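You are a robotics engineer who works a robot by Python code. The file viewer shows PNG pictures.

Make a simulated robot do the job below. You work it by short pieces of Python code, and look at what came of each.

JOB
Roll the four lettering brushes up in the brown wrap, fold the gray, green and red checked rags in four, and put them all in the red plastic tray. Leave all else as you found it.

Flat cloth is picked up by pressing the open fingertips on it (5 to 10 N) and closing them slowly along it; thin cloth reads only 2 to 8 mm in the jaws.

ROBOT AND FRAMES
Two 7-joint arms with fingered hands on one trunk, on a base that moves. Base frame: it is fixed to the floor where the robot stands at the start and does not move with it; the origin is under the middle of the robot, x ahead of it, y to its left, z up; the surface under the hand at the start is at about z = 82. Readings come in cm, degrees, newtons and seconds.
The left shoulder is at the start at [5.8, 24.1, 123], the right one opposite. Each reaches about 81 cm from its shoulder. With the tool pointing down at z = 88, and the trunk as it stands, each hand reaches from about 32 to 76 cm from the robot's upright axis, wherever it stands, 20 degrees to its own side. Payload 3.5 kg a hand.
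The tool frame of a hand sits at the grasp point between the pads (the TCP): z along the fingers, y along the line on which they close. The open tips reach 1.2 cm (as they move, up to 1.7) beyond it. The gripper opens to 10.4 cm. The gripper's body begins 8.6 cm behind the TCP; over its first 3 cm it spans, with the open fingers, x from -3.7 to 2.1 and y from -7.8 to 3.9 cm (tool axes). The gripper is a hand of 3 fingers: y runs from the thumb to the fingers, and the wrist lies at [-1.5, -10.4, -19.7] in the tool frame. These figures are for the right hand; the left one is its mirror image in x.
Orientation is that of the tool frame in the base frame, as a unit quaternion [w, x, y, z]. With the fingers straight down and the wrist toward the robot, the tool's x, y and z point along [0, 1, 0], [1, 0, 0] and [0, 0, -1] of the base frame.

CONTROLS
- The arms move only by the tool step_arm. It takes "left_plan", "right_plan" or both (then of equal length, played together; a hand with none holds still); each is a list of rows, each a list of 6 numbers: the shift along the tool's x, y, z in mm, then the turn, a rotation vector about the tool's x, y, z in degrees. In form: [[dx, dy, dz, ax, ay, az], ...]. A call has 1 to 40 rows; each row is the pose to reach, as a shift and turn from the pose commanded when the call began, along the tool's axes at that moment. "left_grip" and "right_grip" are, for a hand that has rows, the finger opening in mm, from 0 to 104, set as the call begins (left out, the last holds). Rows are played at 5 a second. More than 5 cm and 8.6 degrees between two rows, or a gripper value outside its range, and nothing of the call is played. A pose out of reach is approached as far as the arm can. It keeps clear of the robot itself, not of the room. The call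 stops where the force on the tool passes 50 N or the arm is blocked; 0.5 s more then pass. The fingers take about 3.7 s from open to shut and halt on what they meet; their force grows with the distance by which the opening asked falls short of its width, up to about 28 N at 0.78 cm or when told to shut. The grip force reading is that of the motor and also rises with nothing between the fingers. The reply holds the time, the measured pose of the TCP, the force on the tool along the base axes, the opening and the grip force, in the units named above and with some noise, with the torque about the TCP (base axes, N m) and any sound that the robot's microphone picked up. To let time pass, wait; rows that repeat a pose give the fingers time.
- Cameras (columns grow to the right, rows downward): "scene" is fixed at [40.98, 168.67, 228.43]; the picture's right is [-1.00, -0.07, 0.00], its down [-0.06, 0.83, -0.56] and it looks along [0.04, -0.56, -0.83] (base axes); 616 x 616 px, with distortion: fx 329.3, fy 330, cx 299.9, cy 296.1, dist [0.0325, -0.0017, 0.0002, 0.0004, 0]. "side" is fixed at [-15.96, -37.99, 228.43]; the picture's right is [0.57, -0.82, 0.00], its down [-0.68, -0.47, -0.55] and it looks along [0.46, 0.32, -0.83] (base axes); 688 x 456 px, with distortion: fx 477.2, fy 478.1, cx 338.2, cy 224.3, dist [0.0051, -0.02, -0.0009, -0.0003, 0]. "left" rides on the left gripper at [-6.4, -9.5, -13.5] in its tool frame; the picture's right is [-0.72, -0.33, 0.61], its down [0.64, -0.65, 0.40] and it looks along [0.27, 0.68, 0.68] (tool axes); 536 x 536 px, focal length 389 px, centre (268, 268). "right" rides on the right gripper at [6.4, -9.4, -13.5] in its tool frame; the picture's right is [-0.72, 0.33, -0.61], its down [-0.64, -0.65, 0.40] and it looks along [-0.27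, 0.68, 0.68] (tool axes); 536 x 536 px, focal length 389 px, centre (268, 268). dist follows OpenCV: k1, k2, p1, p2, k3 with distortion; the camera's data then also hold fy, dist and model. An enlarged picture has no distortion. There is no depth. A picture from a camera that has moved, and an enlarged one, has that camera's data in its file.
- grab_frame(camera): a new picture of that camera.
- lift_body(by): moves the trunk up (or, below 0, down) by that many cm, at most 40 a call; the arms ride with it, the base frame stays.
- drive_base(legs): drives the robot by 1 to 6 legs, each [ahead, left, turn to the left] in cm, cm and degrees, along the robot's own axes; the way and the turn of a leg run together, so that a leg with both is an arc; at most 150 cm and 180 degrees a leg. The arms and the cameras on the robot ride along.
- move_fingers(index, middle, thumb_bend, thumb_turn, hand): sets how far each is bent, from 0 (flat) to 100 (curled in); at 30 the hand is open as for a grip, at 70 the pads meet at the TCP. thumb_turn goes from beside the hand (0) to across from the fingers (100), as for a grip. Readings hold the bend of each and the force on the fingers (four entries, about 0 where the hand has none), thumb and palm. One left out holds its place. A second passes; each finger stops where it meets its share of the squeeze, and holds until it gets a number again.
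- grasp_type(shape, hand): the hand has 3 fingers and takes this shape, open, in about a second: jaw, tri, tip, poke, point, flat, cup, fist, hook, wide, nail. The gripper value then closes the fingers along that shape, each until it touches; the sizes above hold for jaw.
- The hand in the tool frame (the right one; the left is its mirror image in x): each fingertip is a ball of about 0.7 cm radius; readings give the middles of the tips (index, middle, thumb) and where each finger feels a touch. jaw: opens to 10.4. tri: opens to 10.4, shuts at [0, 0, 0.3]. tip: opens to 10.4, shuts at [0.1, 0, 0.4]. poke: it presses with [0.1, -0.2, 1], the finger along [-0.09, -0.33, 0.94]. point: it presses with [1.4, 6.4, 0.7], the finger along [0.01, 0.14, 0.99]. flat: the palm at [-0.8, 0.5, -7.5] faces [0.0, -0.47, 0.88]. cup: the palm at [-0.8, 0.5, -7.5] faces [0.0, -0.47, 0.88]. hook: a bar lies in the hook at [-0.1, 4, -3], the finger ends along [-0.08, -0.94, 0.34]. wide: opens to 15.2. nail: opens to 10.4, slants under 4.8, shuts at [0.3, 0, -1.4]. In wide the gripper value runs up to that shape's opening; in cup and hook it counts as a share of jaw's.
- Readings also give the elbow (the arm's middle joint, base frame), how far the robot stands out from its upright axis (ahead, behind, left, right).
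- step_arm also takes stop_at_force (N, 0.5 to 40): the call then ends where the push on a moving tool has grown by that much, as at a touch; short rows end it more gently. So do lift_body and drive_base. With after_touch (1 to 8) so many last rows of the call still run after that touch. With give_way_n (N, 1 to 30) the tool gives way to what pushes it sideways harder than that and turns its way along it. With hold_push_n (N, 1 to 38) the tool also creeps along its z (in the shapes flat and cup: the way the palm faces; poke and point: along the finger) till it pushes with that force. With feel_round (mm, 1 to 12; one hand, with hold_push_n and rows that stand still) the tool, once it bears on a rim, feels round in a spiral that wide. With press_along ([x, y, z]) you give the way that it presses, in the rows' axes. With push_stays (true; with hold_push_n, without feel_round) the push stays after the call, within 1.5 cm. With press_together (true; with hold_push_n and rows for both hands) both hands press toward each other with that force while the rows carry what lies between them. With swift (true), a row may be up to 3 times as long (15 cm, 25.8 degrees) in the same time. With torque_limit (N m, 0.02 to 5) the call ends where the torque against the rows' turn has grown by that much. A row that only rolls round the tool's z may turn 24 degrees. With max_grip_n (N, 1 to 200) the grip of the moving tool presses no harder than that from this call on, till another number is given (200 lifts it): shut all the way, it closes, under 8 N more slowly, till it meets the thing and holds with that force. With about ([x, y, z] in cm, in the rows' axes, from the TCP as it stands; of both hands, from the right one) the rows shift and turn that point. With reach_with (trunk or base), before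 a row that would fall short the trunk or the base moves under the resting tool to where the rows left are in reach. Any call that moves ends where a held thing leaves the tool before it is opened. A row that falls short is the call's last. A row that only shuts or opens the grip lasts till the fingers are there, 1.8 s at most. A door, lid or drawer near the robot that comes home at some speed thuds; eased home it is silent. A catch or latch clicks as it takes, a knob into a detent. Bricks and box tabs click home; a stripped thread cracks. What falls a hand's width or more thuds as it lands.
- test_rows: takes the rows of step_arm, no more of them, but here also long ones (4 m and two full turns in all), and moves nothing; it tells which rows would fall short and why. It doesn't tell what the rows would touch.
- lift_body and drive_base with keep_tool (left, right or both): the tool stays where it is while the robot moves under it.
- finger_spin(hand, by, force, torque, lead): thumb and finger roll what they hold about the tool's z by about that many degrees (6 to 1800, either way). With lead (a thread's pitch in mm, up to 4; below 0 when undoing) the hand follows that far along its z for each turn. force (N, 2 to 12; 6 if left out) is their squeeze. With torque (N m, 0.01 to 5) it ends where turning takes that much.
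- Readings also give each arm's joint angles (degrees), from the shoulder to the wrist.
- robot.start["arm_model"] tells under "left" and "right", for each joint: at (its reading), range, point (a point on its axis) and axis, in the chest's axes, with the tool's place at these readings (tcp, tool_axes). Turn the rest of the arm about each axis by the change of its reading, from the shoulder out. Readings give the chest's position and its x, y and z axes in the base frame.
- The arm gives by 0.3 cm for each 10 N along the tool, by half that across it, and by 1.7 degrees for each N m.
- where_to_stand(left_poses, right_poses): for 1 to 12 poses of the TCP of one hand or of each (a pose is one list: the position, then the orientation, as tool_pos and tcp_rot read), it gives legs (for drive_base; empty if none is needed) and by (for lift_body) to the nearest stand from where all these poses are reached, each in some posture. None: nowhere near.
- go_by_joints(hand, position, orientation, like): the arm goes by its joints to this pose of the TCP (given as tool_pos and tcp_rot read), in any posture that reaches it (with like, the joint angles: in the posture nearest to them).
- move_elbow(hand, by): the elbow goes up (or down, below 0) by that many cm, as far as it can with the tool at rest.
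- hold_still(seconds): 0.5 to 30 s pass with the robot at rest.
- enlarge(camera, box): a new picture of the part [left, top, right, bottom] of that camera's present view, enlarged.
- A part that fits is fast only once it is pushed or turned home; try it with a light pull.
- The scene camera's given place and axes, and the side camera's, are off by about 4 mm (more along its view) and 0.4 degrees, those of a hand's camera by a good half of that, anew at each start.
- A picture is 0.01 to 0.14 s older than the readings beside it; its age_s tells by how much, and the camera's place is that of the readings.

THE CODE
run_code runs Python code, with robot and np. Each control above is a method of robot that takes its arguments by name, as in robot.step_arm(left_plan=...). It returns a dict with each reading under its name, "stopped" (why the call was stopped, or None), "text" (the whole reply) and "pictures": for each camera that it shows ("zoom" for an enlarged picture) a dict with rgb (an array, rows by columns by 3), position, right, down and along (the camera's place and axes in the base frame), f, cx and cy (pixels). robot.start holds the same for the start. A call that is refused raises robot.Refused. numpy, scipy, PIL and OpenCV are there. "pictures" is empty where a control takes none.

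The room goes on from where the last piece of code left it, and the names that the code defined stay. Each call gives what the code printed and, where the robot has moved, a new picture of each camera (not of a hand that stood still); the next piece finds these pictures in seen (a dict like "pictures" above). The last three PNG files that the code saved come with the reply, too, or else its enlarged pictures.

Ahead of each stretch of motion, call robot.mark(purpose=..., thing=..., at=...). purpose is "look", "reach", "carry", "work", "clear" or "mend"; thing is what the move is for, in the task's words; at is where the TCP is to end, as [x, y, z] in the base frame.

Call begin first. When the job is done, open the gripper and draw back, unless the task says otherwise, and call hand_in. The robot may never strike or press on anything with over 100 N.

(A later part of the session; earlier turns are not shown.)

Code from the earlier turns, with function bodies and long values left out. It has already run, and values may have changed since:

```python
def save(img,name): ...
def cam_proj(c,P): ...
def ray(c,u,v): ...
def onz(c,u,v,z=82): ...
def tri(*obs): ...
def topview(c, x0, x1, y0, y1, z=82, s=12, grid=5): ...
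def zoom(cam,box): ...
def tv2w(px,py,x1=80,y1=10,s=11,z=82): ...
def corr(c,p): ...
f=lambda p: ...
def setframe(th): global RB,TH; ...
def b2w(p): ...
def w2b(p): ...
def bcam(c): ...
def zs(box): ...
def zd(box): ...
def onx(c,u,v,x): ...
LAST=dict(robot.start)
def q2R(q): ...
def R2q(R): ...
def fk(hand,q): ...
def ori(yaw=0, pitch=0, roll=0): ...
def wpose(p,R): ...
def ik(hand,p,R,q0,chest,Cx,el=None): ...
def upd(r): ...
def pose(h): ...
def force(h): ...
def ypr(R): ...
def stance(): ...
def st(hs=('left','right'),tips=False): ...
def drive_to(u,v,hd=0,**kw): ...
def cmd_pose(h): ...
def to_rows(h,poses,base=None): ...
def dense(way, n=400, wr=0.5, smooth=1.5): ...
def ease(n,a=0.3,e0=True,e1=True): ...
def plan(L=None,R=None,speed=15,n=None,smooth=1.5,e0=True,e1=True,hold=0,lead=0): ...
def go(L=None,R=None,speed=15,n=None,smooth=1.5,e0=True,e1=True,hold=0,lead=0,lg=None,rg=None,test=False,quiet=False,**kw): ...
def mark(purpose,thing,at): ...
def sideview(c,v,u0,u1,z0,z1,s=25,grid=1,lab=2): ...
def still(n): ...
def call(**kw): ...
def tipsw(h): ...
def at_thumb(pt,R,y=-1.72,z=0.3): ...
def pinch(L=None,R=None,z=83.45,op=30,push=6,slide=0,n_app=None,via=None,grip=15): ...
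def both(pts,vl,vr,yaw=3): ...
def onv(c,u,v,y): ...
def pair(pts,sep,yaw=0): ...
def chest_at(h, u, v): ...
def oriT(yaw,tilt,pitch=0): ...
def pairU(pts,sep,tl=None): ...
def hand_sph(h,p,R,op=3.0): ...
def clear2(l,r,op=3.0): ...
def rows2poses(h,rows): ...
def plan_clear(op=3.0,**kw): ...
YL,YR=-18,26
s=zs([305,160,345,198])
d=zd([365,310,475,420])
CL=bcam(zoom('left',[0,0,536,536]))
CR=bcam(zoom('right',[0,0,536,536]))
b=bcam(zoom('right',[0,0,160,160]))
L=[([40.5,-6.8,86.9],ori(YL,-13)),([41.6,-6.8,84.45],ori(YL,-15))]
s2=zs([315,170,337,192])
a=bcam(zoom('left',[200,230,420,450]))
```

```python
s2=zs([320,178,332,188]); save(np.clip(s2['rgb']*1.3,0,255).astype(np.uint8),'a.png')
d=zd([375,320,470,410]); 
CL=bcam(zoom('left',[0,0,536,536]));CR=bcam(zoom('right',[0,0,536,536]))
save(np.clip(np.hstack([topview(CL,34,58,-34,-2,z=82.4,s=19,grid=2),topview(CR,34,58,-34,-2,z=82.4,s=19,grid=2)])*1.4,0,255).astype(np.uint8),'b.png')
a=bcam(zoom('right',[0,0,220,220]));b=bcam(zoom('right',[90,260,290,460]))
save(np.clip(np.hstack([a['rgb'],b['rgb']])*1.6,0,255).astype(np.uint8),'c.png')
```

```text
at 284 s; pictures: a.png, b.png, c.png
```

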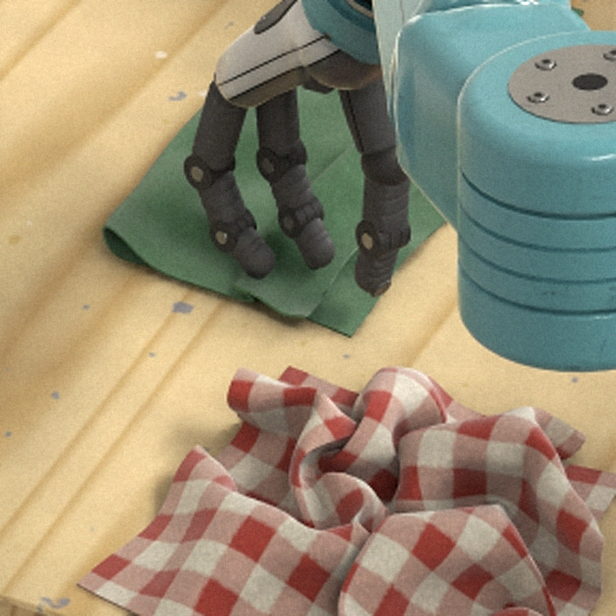

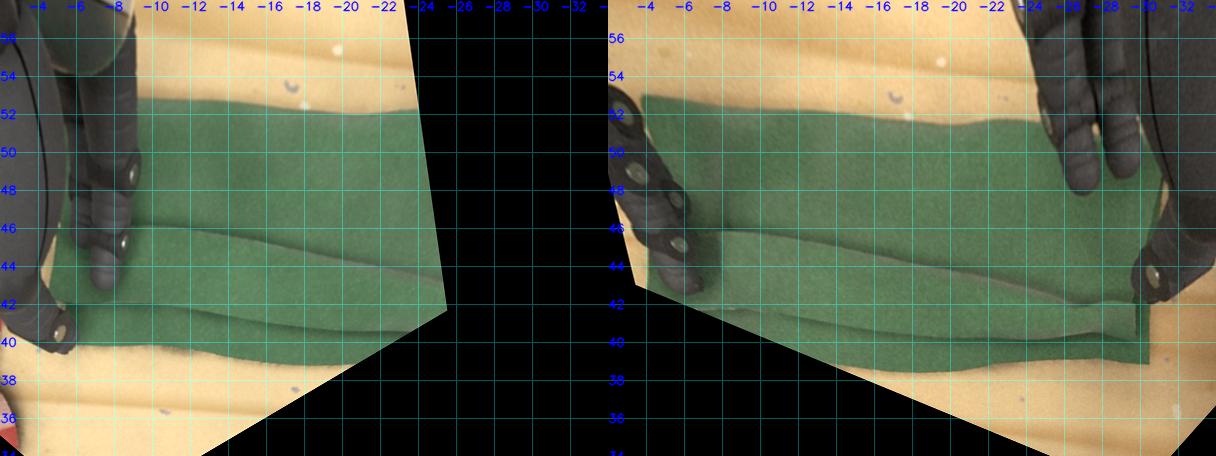

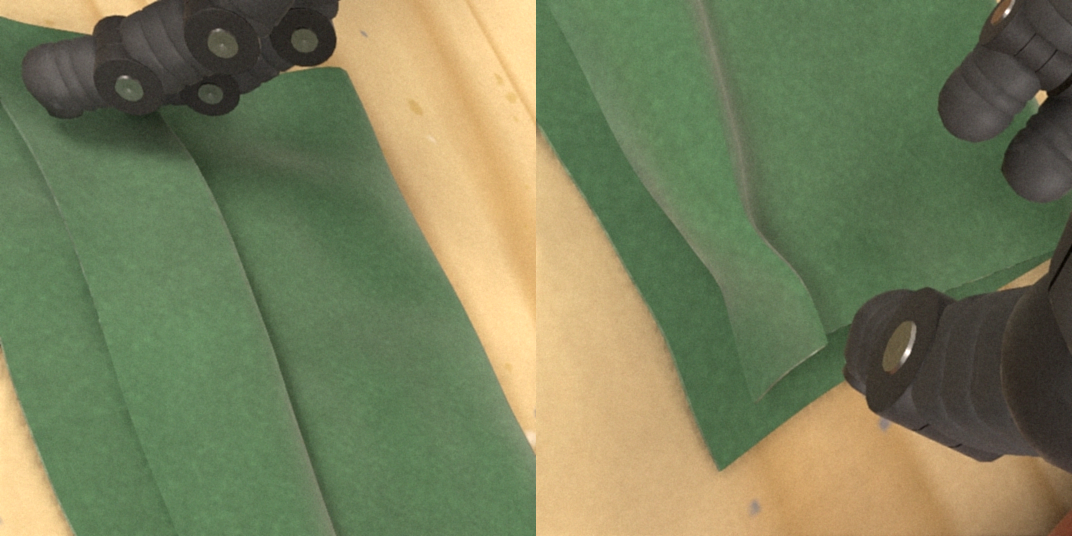

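```python
mark('mend','green rag',[44,-16,83.6])
L=[([42.2,-6.9,85.6],ori(-14,-10)),([44.9,-7.3,85.4],ori(-8,-2)),([45.05,-7.3,83.85],ori(-8,-2))]
R=[([42.2,-28,87.2],ori(22,-1)),([42.9,-26.0,85.6],ori(16,-2)),([43.0,-25.9,83.85],ori(16,-2))]
go(L=L,R=R,speed=7,smooth=0.6,lg=32,rg=32)
r=call(left_plan=still(4),right_plan=still(4),hold_push_n=3)
a=bcam(zoom('left',[200,230,420,450]));b=bcam(zoom('right',[116,230,336,450]))
save(np.clip(np.hstack([a['rgb'],b['rgb']])*1.6,0,255).astype(np.uint8),'a.png')
print(tipsw('left'),tipsw('right'),LAST.get('left_touch'),LAST.get('right_touch'))
```

```text
t 286.5 stopped None
  left [45.1  -7.29 83.79] ypr [-8.3 -2.3  0.3] F [-0.09 -0.04  0.2 ] w 3.3 g 0.0 ff [0.2, 0.0, 0.0, 0.0, 0.1, 0.0] q [98.6, 51.1, -100.7, 117.3, 49.0, -63.8, 69.4] el [ 23.  20. 110.]
  right [ 42.98 -25.92  83.9 ] ypr [16.  -1.9 -0.1] F [ 0.07 -0.19  1.1 ] w 3.36 g 0.1 ff [0.0, 0.1, 0.1, 0.0, 0.1, 0.1] q [88.9, 19.7, -89.8, 107.7, 43.2, -79.7, 75.3] el [ 30. -58. 105.]
t 287.6 stopped None
  left [45.12 -7.3  83.44] ypr [-8.3 -2.3  0.3] F [ 0.26 -0.11  2.7 ] w 3.3 g 0.1 ff [0.1, 0.0, 0.0, 0.1, 0.1, 0.0] q [98.1, 51.0, -100.8, 117.1, 48.3, -63.5, 69.6] el [ 23.  19. 109.]
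    tips [[-0.57, 2.24, 0.31], [1.04, 2.27, 0.43], [-0.03, -2.43, 0.34]] bend [58.0, 58.0, 57.0, 100.0]
  right [ 42.96 -25.93  83.61] ypr [16.1 -1.9 -0.1] F [0.41 0.05 0.2 ] w 3.07 g 0.1 ff [0.1, 0.1, 0.0, 0.0, 0.0, 0.0] q [88.6, 19.7, -90.0, 107.5, 42.8, -79.4, 75.3] el [ 30. -58. 105.]
    tips [[0.58, 2.29, 0.41], [-1.19, 2.31, 0.51], [0.02, -2.41, 0.4]] bend [58.0, 57.0, 59.0, 100.0]
[[47.24 -8.19 83.04]
 [47.49 -6.6  82.92]
 [42.7  -6.98 83.2 ]] [[ 44.99 -24.74  83.12]
 [ 45.49 -26.44  83.02]
 [ 40.63 -26.58  83.29]] [None, None, [-0.13, -2.07, 1.28]] [[0.51, 0.73, 0.67], None, [0.02, -0.86, 0.68]]
at 288 s; pictures: scene, right, left, side, a.png
```

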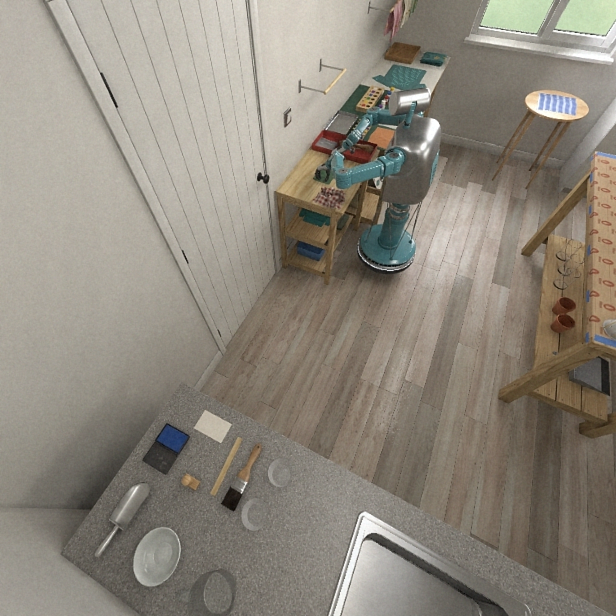

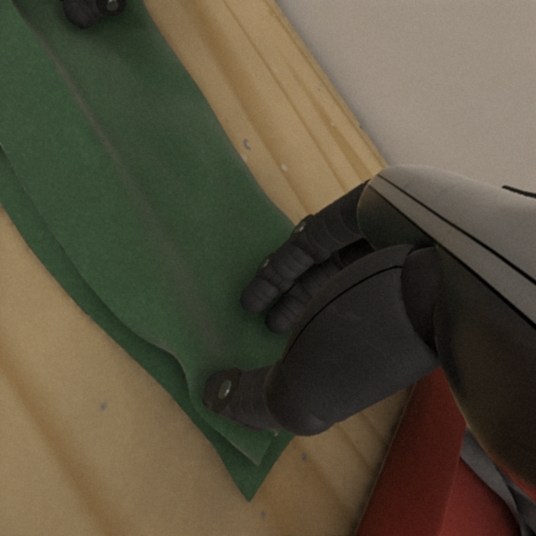

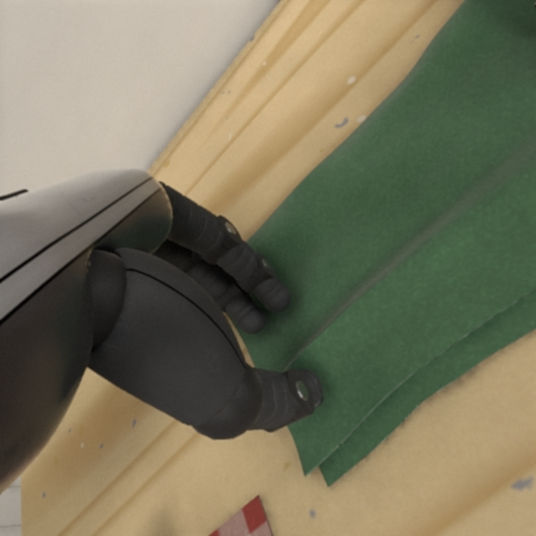

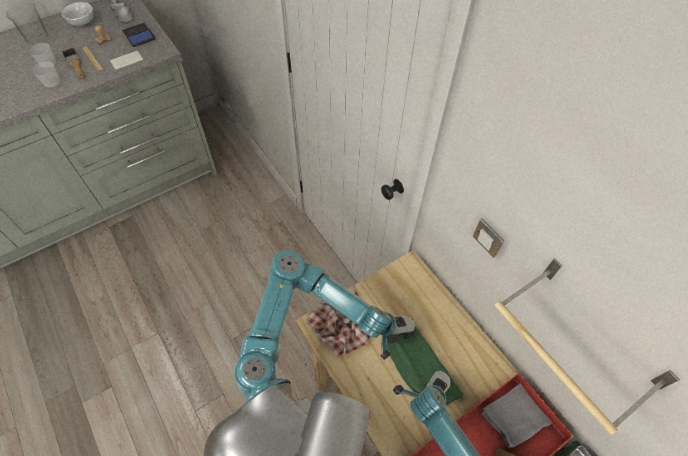

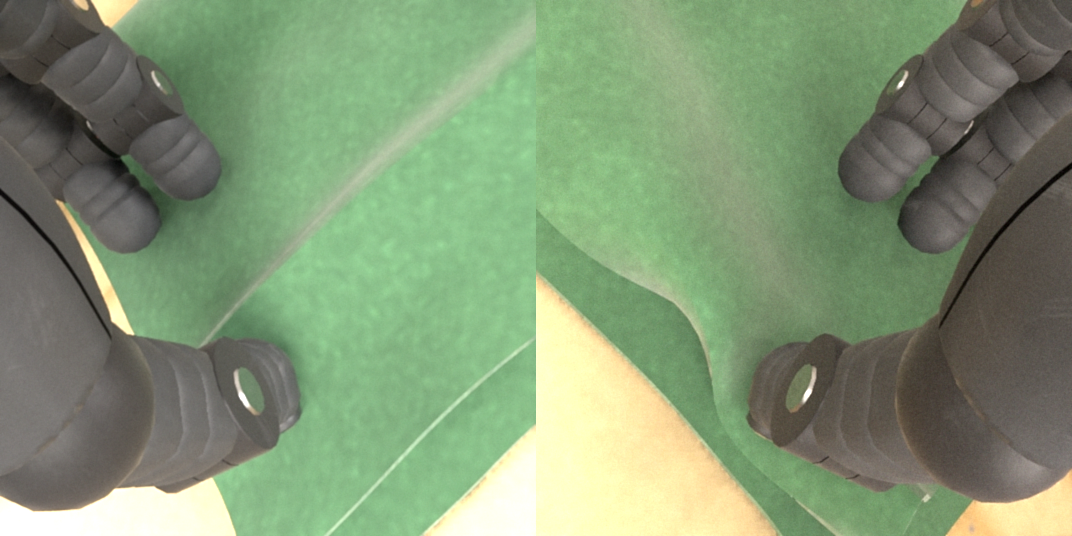

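```python
CL=bcam(zoom('left',[0,0,536,536]));CR=bcam(zoom('right',[0,0,536,536]))
save(np.clip(np.hstack([topview(CL,34,58,-34,-2,z=82.3,s=19,grid=2),topview(CR,34,58,-34,-2,z=82.3,s=19,grid=2)])*1.4,0,255).astype(np.uint8),'b.png')
s2=zs([315,170,337,192]); save(np.clip(s2['rgb']*1.3,0,255).astype(np.uint8),'a.png')
print(onz(CL,305,475,82.4),onz(CL,329,486,82.15),onz(CR,258,466,82.4),onz(CR,249,501,82.15))
```

```text
[40.71 -4.53 82.4 ] [39.88 -5.08 82.15] [ 40.23 -29.97  82.4 ] [ 39.11 -30.63  82.15]
at 288 s; pictures: b.png, a.png
```

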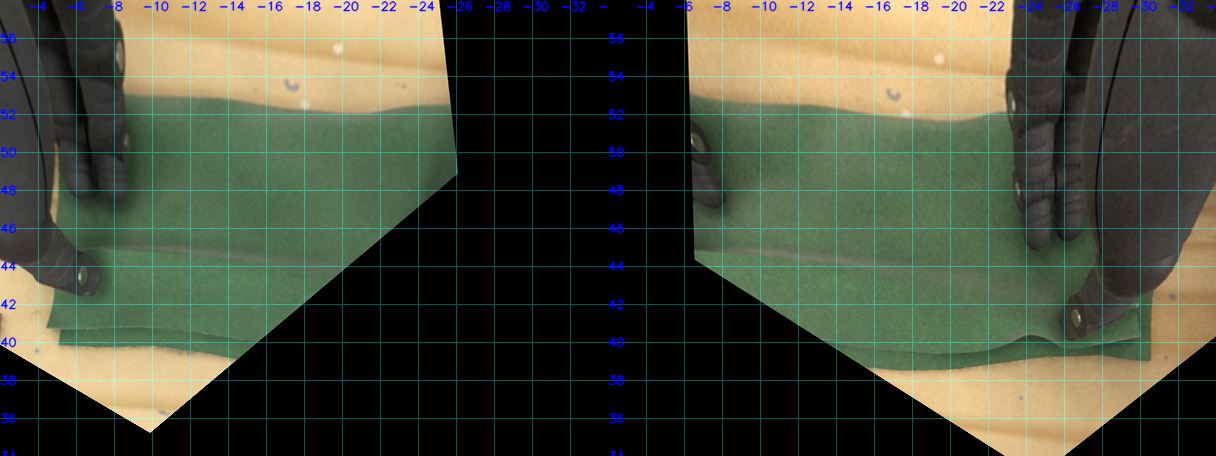

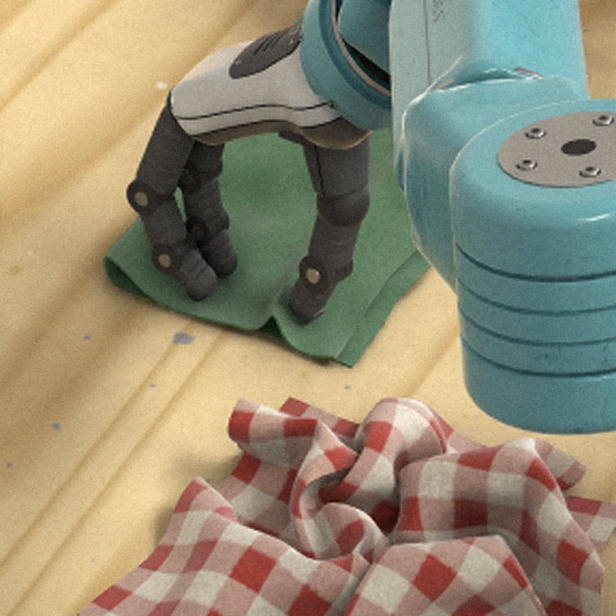

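```python
rowsL=[[0,-5.0*min(1,(i+1)/2),0,0,0,0] for i in range(4)]
rowsR=[[0,-4.0*min(1,(i+1)/2),0,0,0,0] for i in range(4)]
r=call(left_plan=rowsL,right_plan=rowsR,left_grip=43,right_grip=40,hold_push_n=3)
CL=bcam(zoom('left',[0,0,536,536]));CR=bcam(zoom('right',[0,0,536,536]))
save(np.clip(np.hstack([topview(CL,34,58,-34,-2,z=82.3,s=19,grid=2),topview(CR,34,58,-34,-2,z=82.3,s=19,grid=2)])*1.4,0,255).astype(np.uint8),'b.png')
s2=zs([315,170,337,192]); save(np.clip(s2['rgb']*1.3,0,255).astype(np.uint8),'a.png')
d=zd([365,310,475,420]); save(topview(d,32,62,-36,0,z=82.3,s=17,grid=2),'c.png')
```

```text
t 288.9 stopped None
  left [44.59 -7.21 83.49] ypr [-8.3 -2.1  0.3] F [ 1.09 -0.32  3.9 ] w 4.48 g 0.0 ff [0.0, 0.1, 0.0, 0.0, 0.1, 0.1] q [97.9, 51.8, -100.7, 118.5, 47.6, -64.0, 70.2] el [ 22.  20. 109.]
    tips [[-0.74, 3.03, 0.42], [1.07, 3.06, 0.37], [-0.02, -2.95, 0.33]] bend [52.0, 52.0, 52.0, 100.0]
  right [ 42.61 -25.97  83.37] ypr [16.1 -1.6 -0.1] F [1.04 0.09 3.6 ] w 4.06 g 0.0 ff [0.0, 0.1, 0.0, 0.0, 0.0, 0.1] q [88.2, 19.9, -90.2, 108.3, 41.9, -79.7, 76.0] el [ 30. -58. 104.]
    tips [[0.62, 2.67, 0.41], [-1.15, 2.72, 0.46], [-0.07, -2.78, 0.27]] bend [55.0, 55.0, 54.0, 100.0]
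at 289 s; pictures: scene, right, left, side, b.png, a.png, c.png
```

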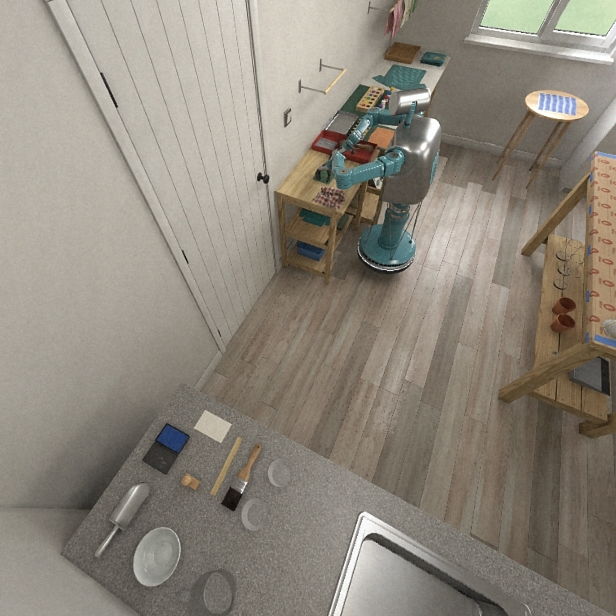

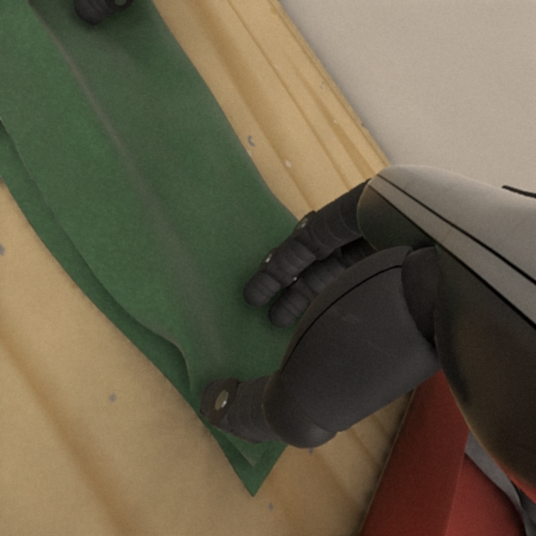

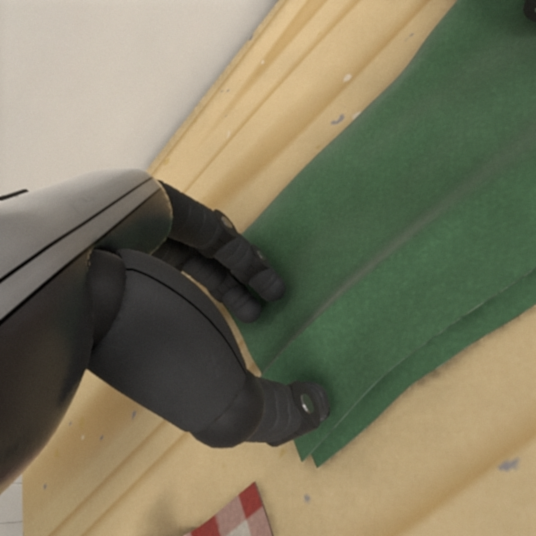

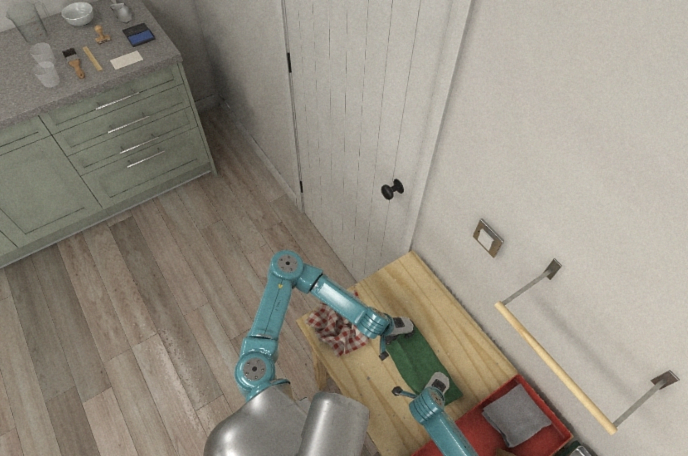

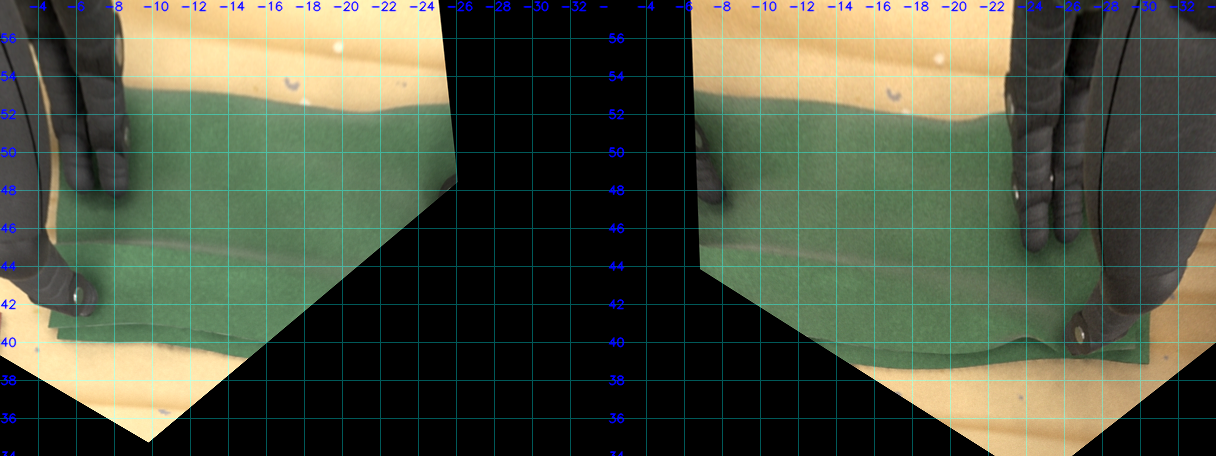

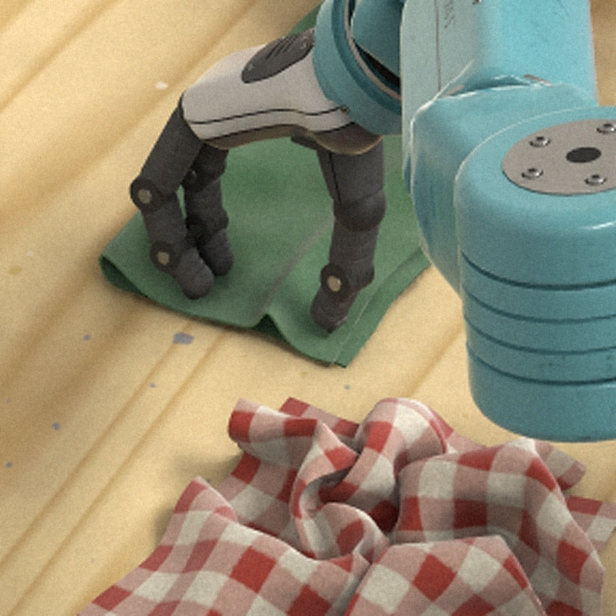

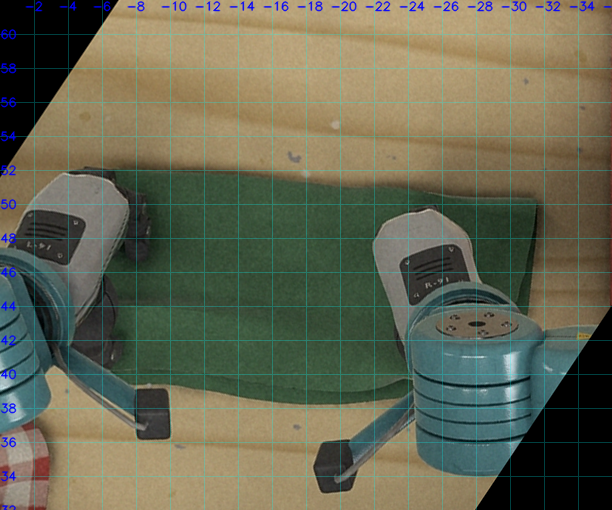

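```python
mark('reach','green rag',[45.3,-18,83.6])
L=[([44.4,-7.2,86.5],ori(-12)),([41.2,-10.5,88.5],ori(-55)),([41.3,-17.4,87.8],ori(-92)),([41.4,-17.65,85.6],ori(-93))]
R=[([43.0,-26,86.5],ori(20)),([49,-24.5,88.5],ori(55)),([49.3,-18.4,87.8],ori(86)),([49.25,-18.2,85.6],ori(87))]
print(plan_clear(L=L,R=R,speed=17,smooth=1.0))
go(L=L,R=R,speed=17,smooth=1.0,test=True)
```

```text
[ 6.3  6.8  7.6  8.7 10.1  9.   7.9  7.2  6.9  6.   4.6  3.5  2.6  2.3  2.1  1.7  1.5  1.4]
18 rows: every row is in reach
left fingertips at the last pose, as now bent (base frame): [[30.1, -34.1, 85.1], [31.8, -34.8, 85.1], [33.2, -28.9, 85.1]]
right fingertips at the last pose, as now bent (base frame): [[39.7, -32.3, 85.0], [41.3, -33.0, 85.0], [38.0, -37.5, 85.1]]
at 289 s; pictures: scene, side
```

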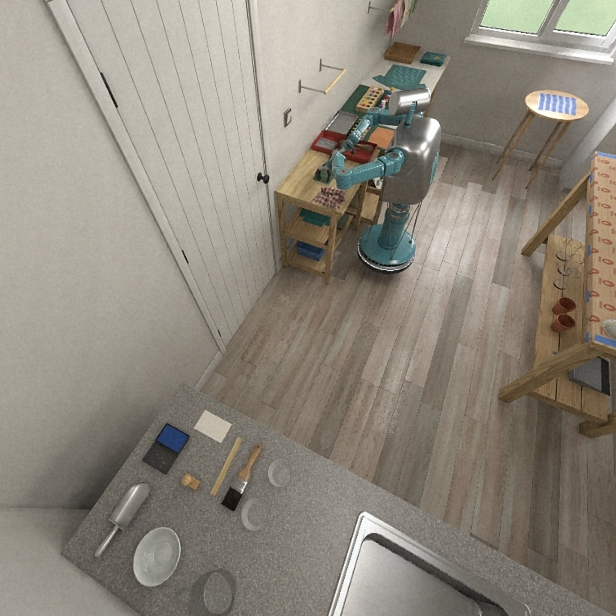

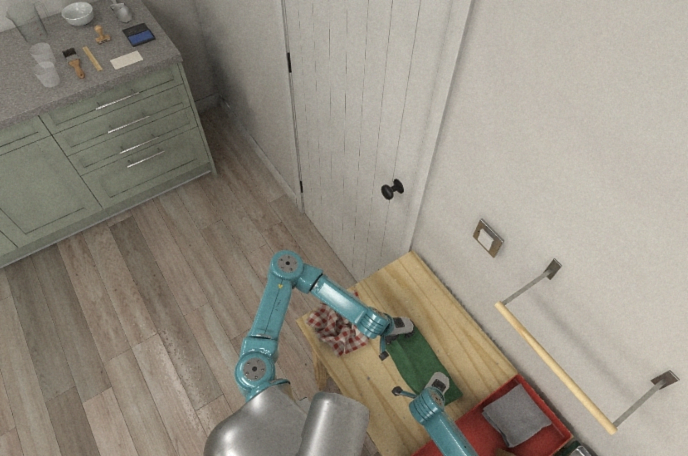

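```python
go(L=L,R=R,speed=17,smooth=1.0)
CL=bcam(zoom('left',[0,0,536,536]));CR=bcam(zoom('right',[0,0,536,536]))
save(np.clip(np.hstack([topview(CL,34,58,-34,-2,z=82.3,s=19,grid=2),topview(CR,34,58,-34,-2,z=82.3,s=19,grid=2)])*1.4,0,255).astype(np.uint8),'b.png')
s=zs([305,150,350,195]); save(s['rgb'],'a.png')
d=zd([365,310,475,420]); save(np.hstack([topview(s,32,62,-36,0,z=82.3,s=17,grid=2),topview(d,32,62,-36,0,z=82.3,s=17,grid=2)]),'c.png')
```

```text
t 293.0 stopped None
  left [ 41.41 -17.64  85.42] ypr [-92.7   0.1  -0.4] F [ 0.24 -0.34  0.1 ] w 4.32 g 0.0 ff [0.0, 0.1, 0.0, 0.1, 0.0, 0.1] q [96.6, 39.2, -94.3, 96.9, 110.3, -54.0, -44.4] el [ 26.  15. 109.]
  right [ 49.27 -18.26  85.43] ypr [86.5 -0.1  0.6] F [-0.19 -0.07  0.4 ] w 4.16 g 0.0 ff [0.0, 0.1, 0.0, 0.0, 0.0, 0.0] q [88.9, 3.3, -78.4, 57.3, 95.8, -62.1, -39.0] el [ 31. -49. 105.]
at 293 s; pictures: scene, right, left, side, b.png, a.png, c.png
```

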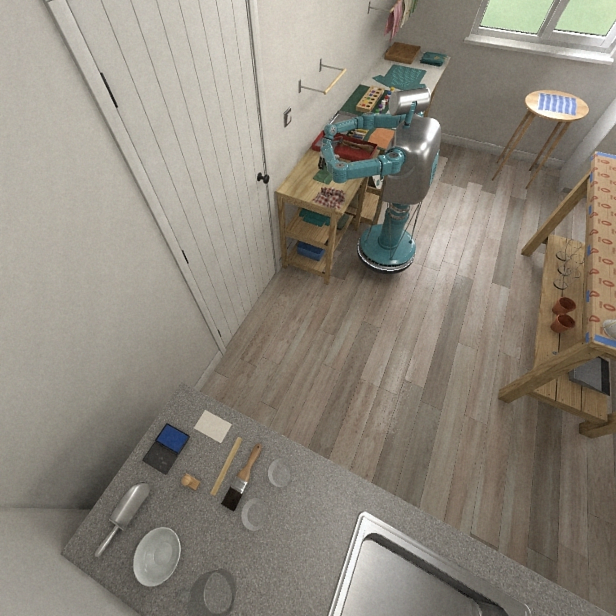

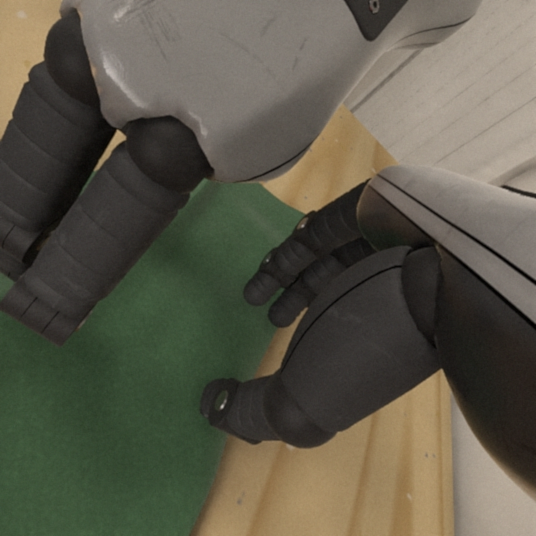

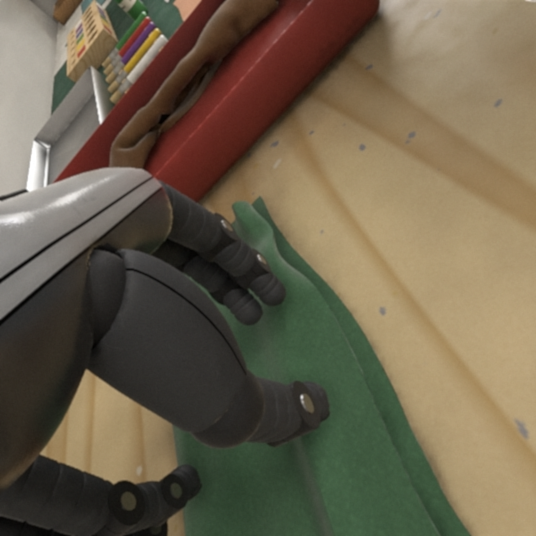

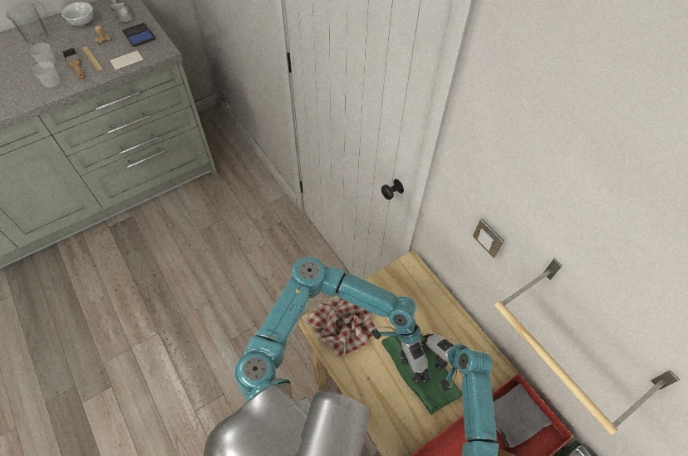

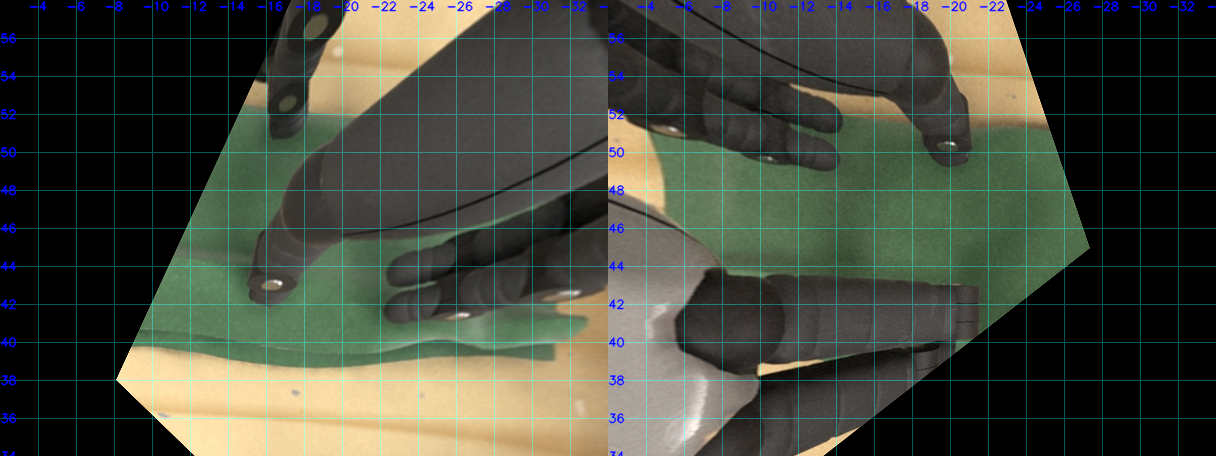

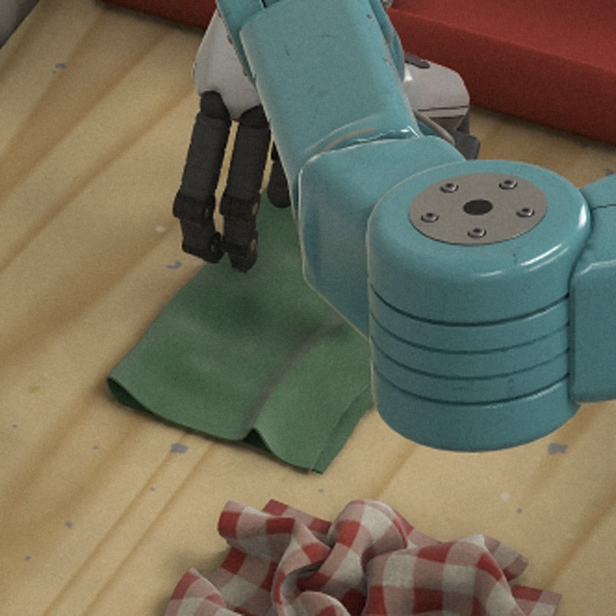

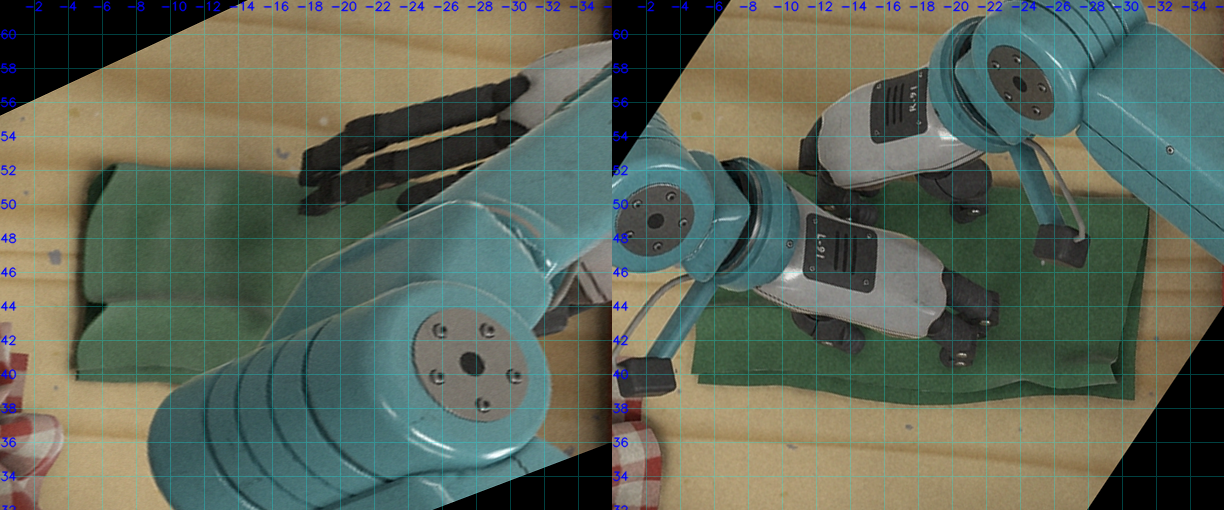

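```python
go(L=[([41.3,-17.7,83.65],ori(-93))],R=[([49.2,-18.2,83.65],ori(87))],n=4,lg=32,rg=32,quiet=True)
pinch(L=1,R=1,push=7)
s=zs([305,150,350,195]); save(s['rgb'],'a.png')
d=zd([365,310,475,420]); save(topview(d,32,62,-36,0,z=82.3,s=17,grid=2),'c.png')
```

```text
pressed [('left', array([ 41.29, -17.77,  83.37]), array([-0.85, -0.01,  6.2 ])), ('right', array([ 49.16, -18.17,  83.32]), array([ 0.18, -1.  ,  8.6 ]))]
t 299.3 stopped None
  left [ 41.42 -17.84  83.46] ypr [-93.1   0.1   0.5] F [ 1.57 -0.99  7.  ] w 0.0 g 15.3 ff [0.1, 0.1, 0.0, 0.1, 0.0, 0.0] q [94.1, 38.7, -94.6, 96.3, 108.2, -52.1, -45.6] el [ 26.  14. 108.]
    tips [[-0.95, -0.01, 0.32], [1.13, 0.42, 0.44], [-0.02, -1.24, 0.43]] bend [70.0, 71.0, 69.0, 100.0]
  right [ 49.13 -18.12  83.32] ypr [87.   0.2  0. ] F [-1.62 -1.61  6.9 ] w 0.0 g 15.2 ff [0.0, 0.0, 0.0, 0.0, 0.1, 0.0] q [86.4, 2.8, -78.4, 56.3, 94.6, -60.4, -41.2] el [ 31. -49. 104.]
    tips [[0.48, 0.52, 0.42], [-1.14, 0.21, 0.4], [-0.06, -1.1, 0.29]] bend [70.0, 71.0, 69.0, 100.0]
at 299 s; pictures: scene, right, left, side, a.png, c.png
```

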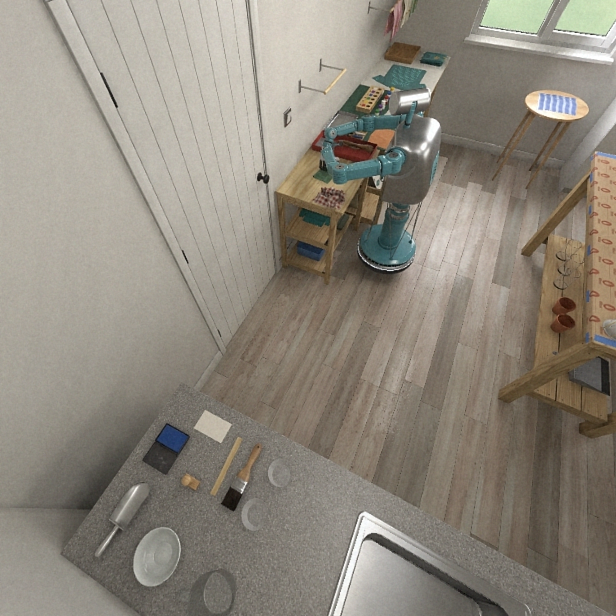

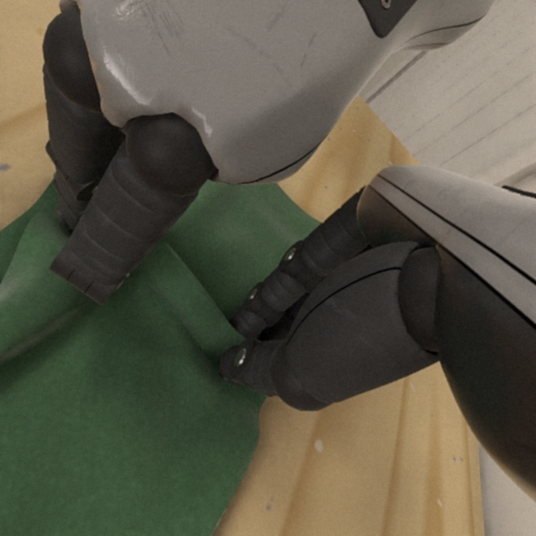

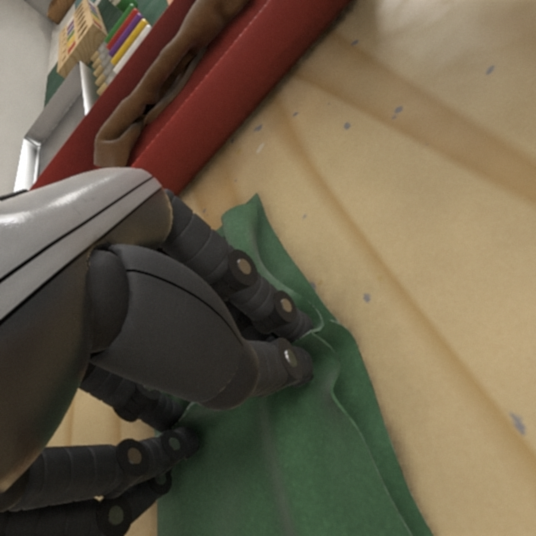

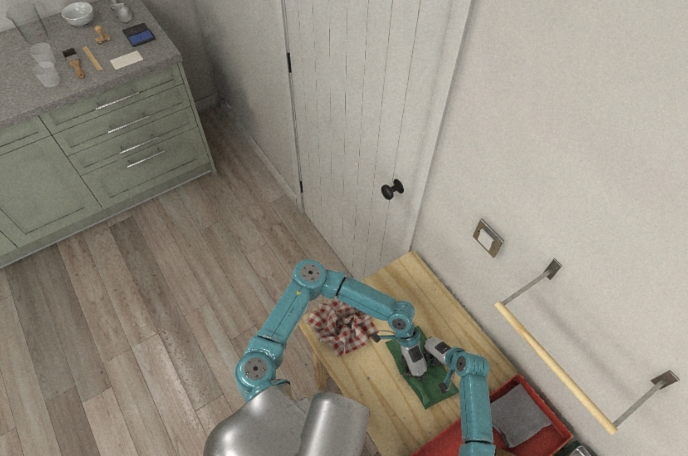

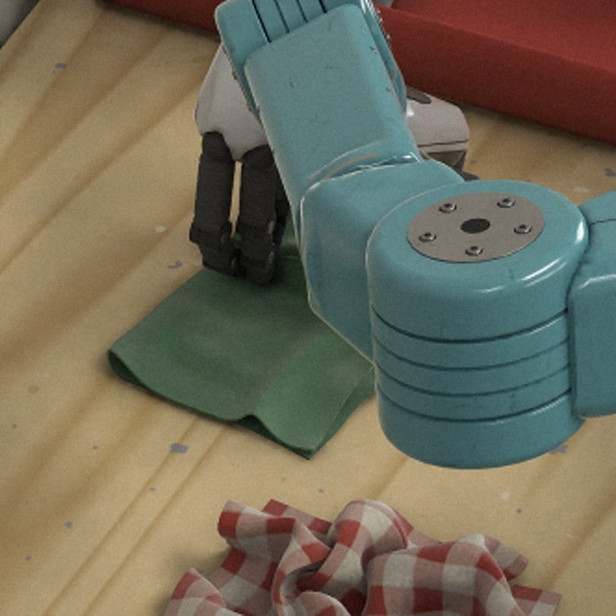

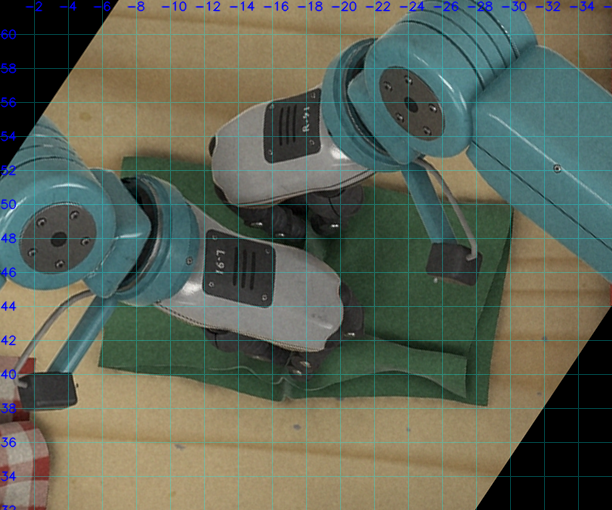

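```python
mark('work','green rag',[45.3,-18,98.5])
pl,Rl=pose('left');pr,Rr=pose('right')
go(L=[([41.3,-17.8,98.5],Rl)],R=[([49.25,-18.15,98.5],Rr)],speed=9)
s=zs([305,145,350,190]); save(s['rgb'],'a.png')
a=bcam(zoom('left',[200,230,536,536]));b=bcam(zoom('right',[0,230,336,536]))
save(np.clip(np.hstack([a['rgb'],b['rgb']])*1.3,0,255).astype(np.uint8),'b.png')
d=zd([375,320,465,410]); save(d['rgb'],'c.png')
```

```text
t 302.2 stopped None
  left [ 41.31 -17.7   98.2 ] ypr [-93.1   0.    0.4] F [ 1.59 -0.77 -0.6 ] w 0.0 g 14.6 ff [0.1, 0.0, 0.0, 0.1, 0.1, 0.0] q [107.9, 39.3, -85.9, 97.5, 117.2, -66.8, -37.9] el [ 26.  15. 114.]
  right [ 49.26 -18.14  98.13] ypr [87.   0.2  0.2] F [-1.69  0.73 -0.5 ] w 0.0 g 15.2 ff [0.0, 0.0, 0.0, 0.0, 0.0, 0.1] q [100.7, 2.5, -72.3, 57.6, 99.6, -72.8, -33.9] el [ 32. -49. 112.]
at 303 s; pictures: scene, right, left, side, a.png, b.png, c.png
```

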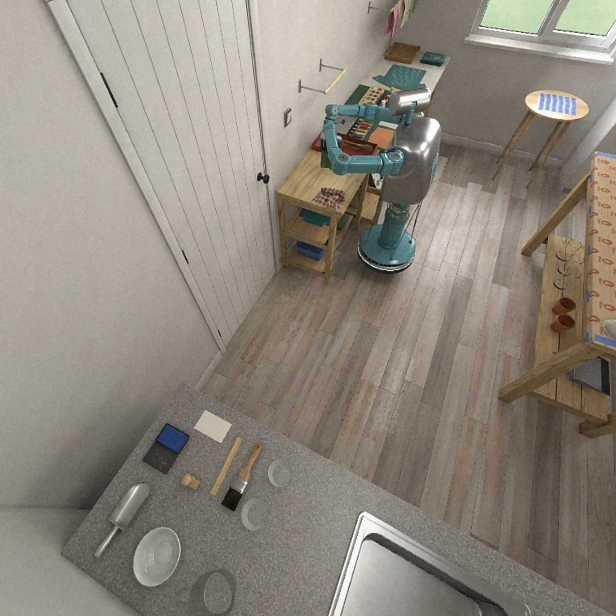

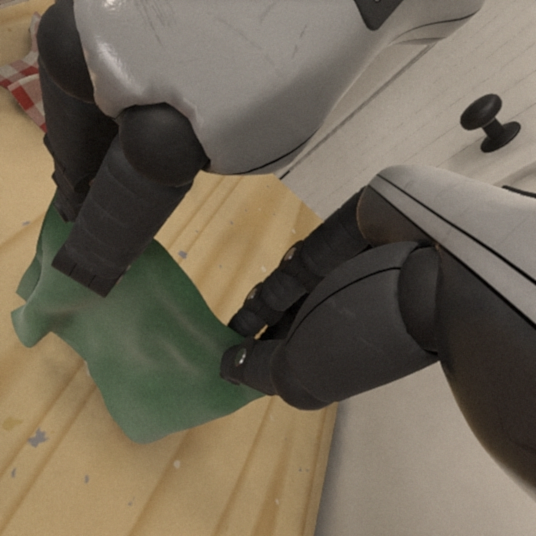

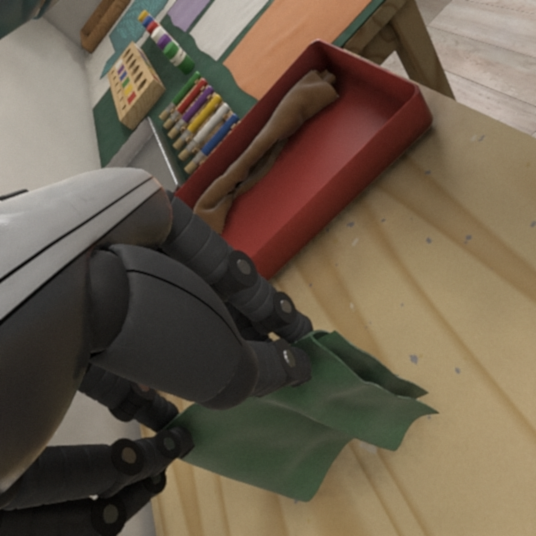

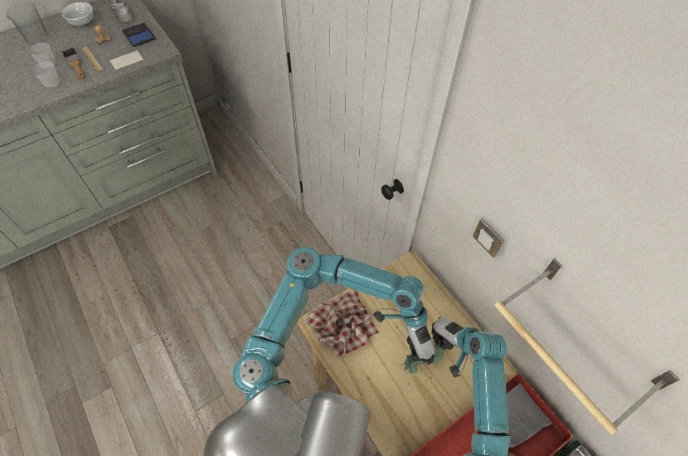

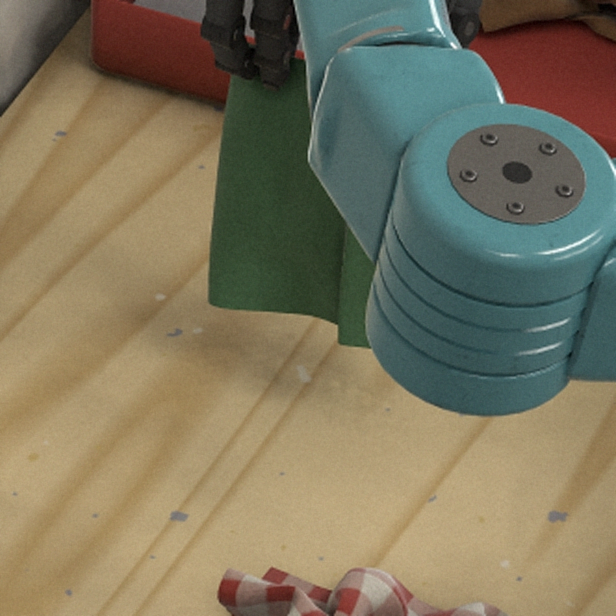

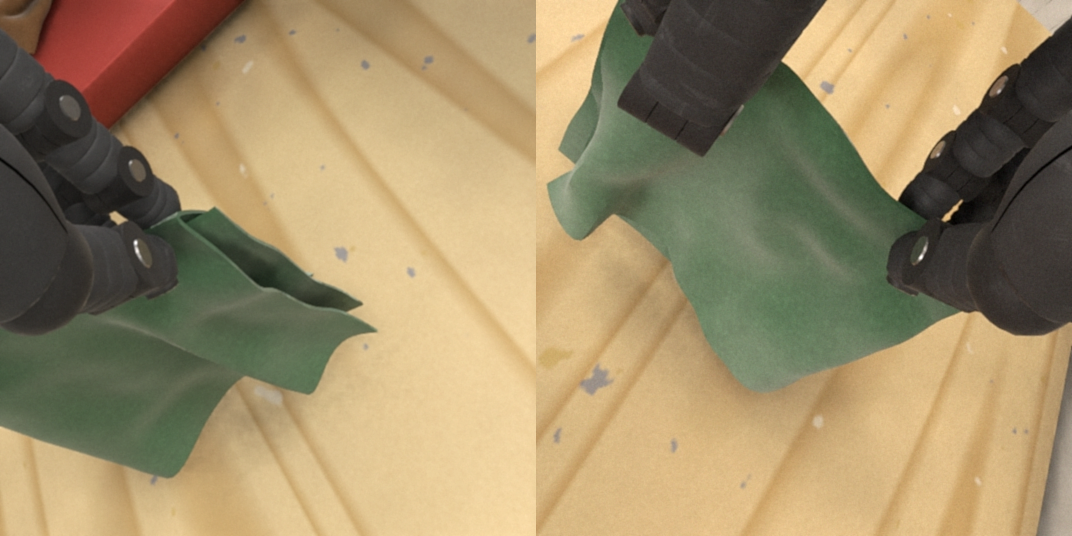

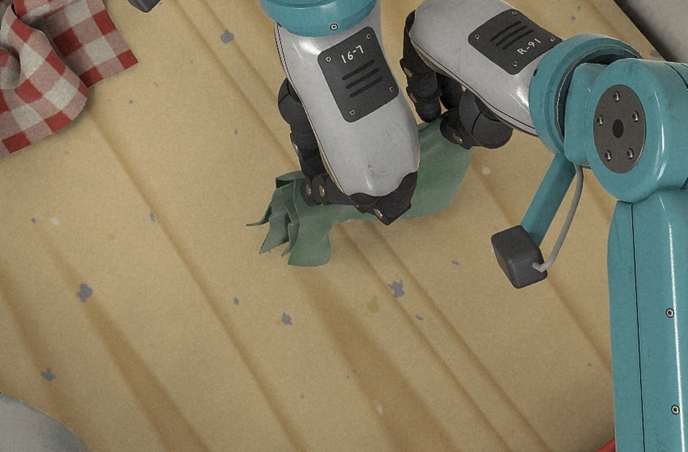

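```python
a=bcam(zoom('left',[170,30,440,300]))
s=zs([310,125,380,175])
save(np.hstack([topview(a,20,58,-60,-32,z=83.5,s=18,grid=2),topview(s,20,58,-60,-32,z=83.5,s=18,grid=2)]),'a.png')
save(a['rgb'],'b.png'); save(s['rgb'],'c.png')
```

```text
at 306 s; pictures: a.png, b.png, c.png
```

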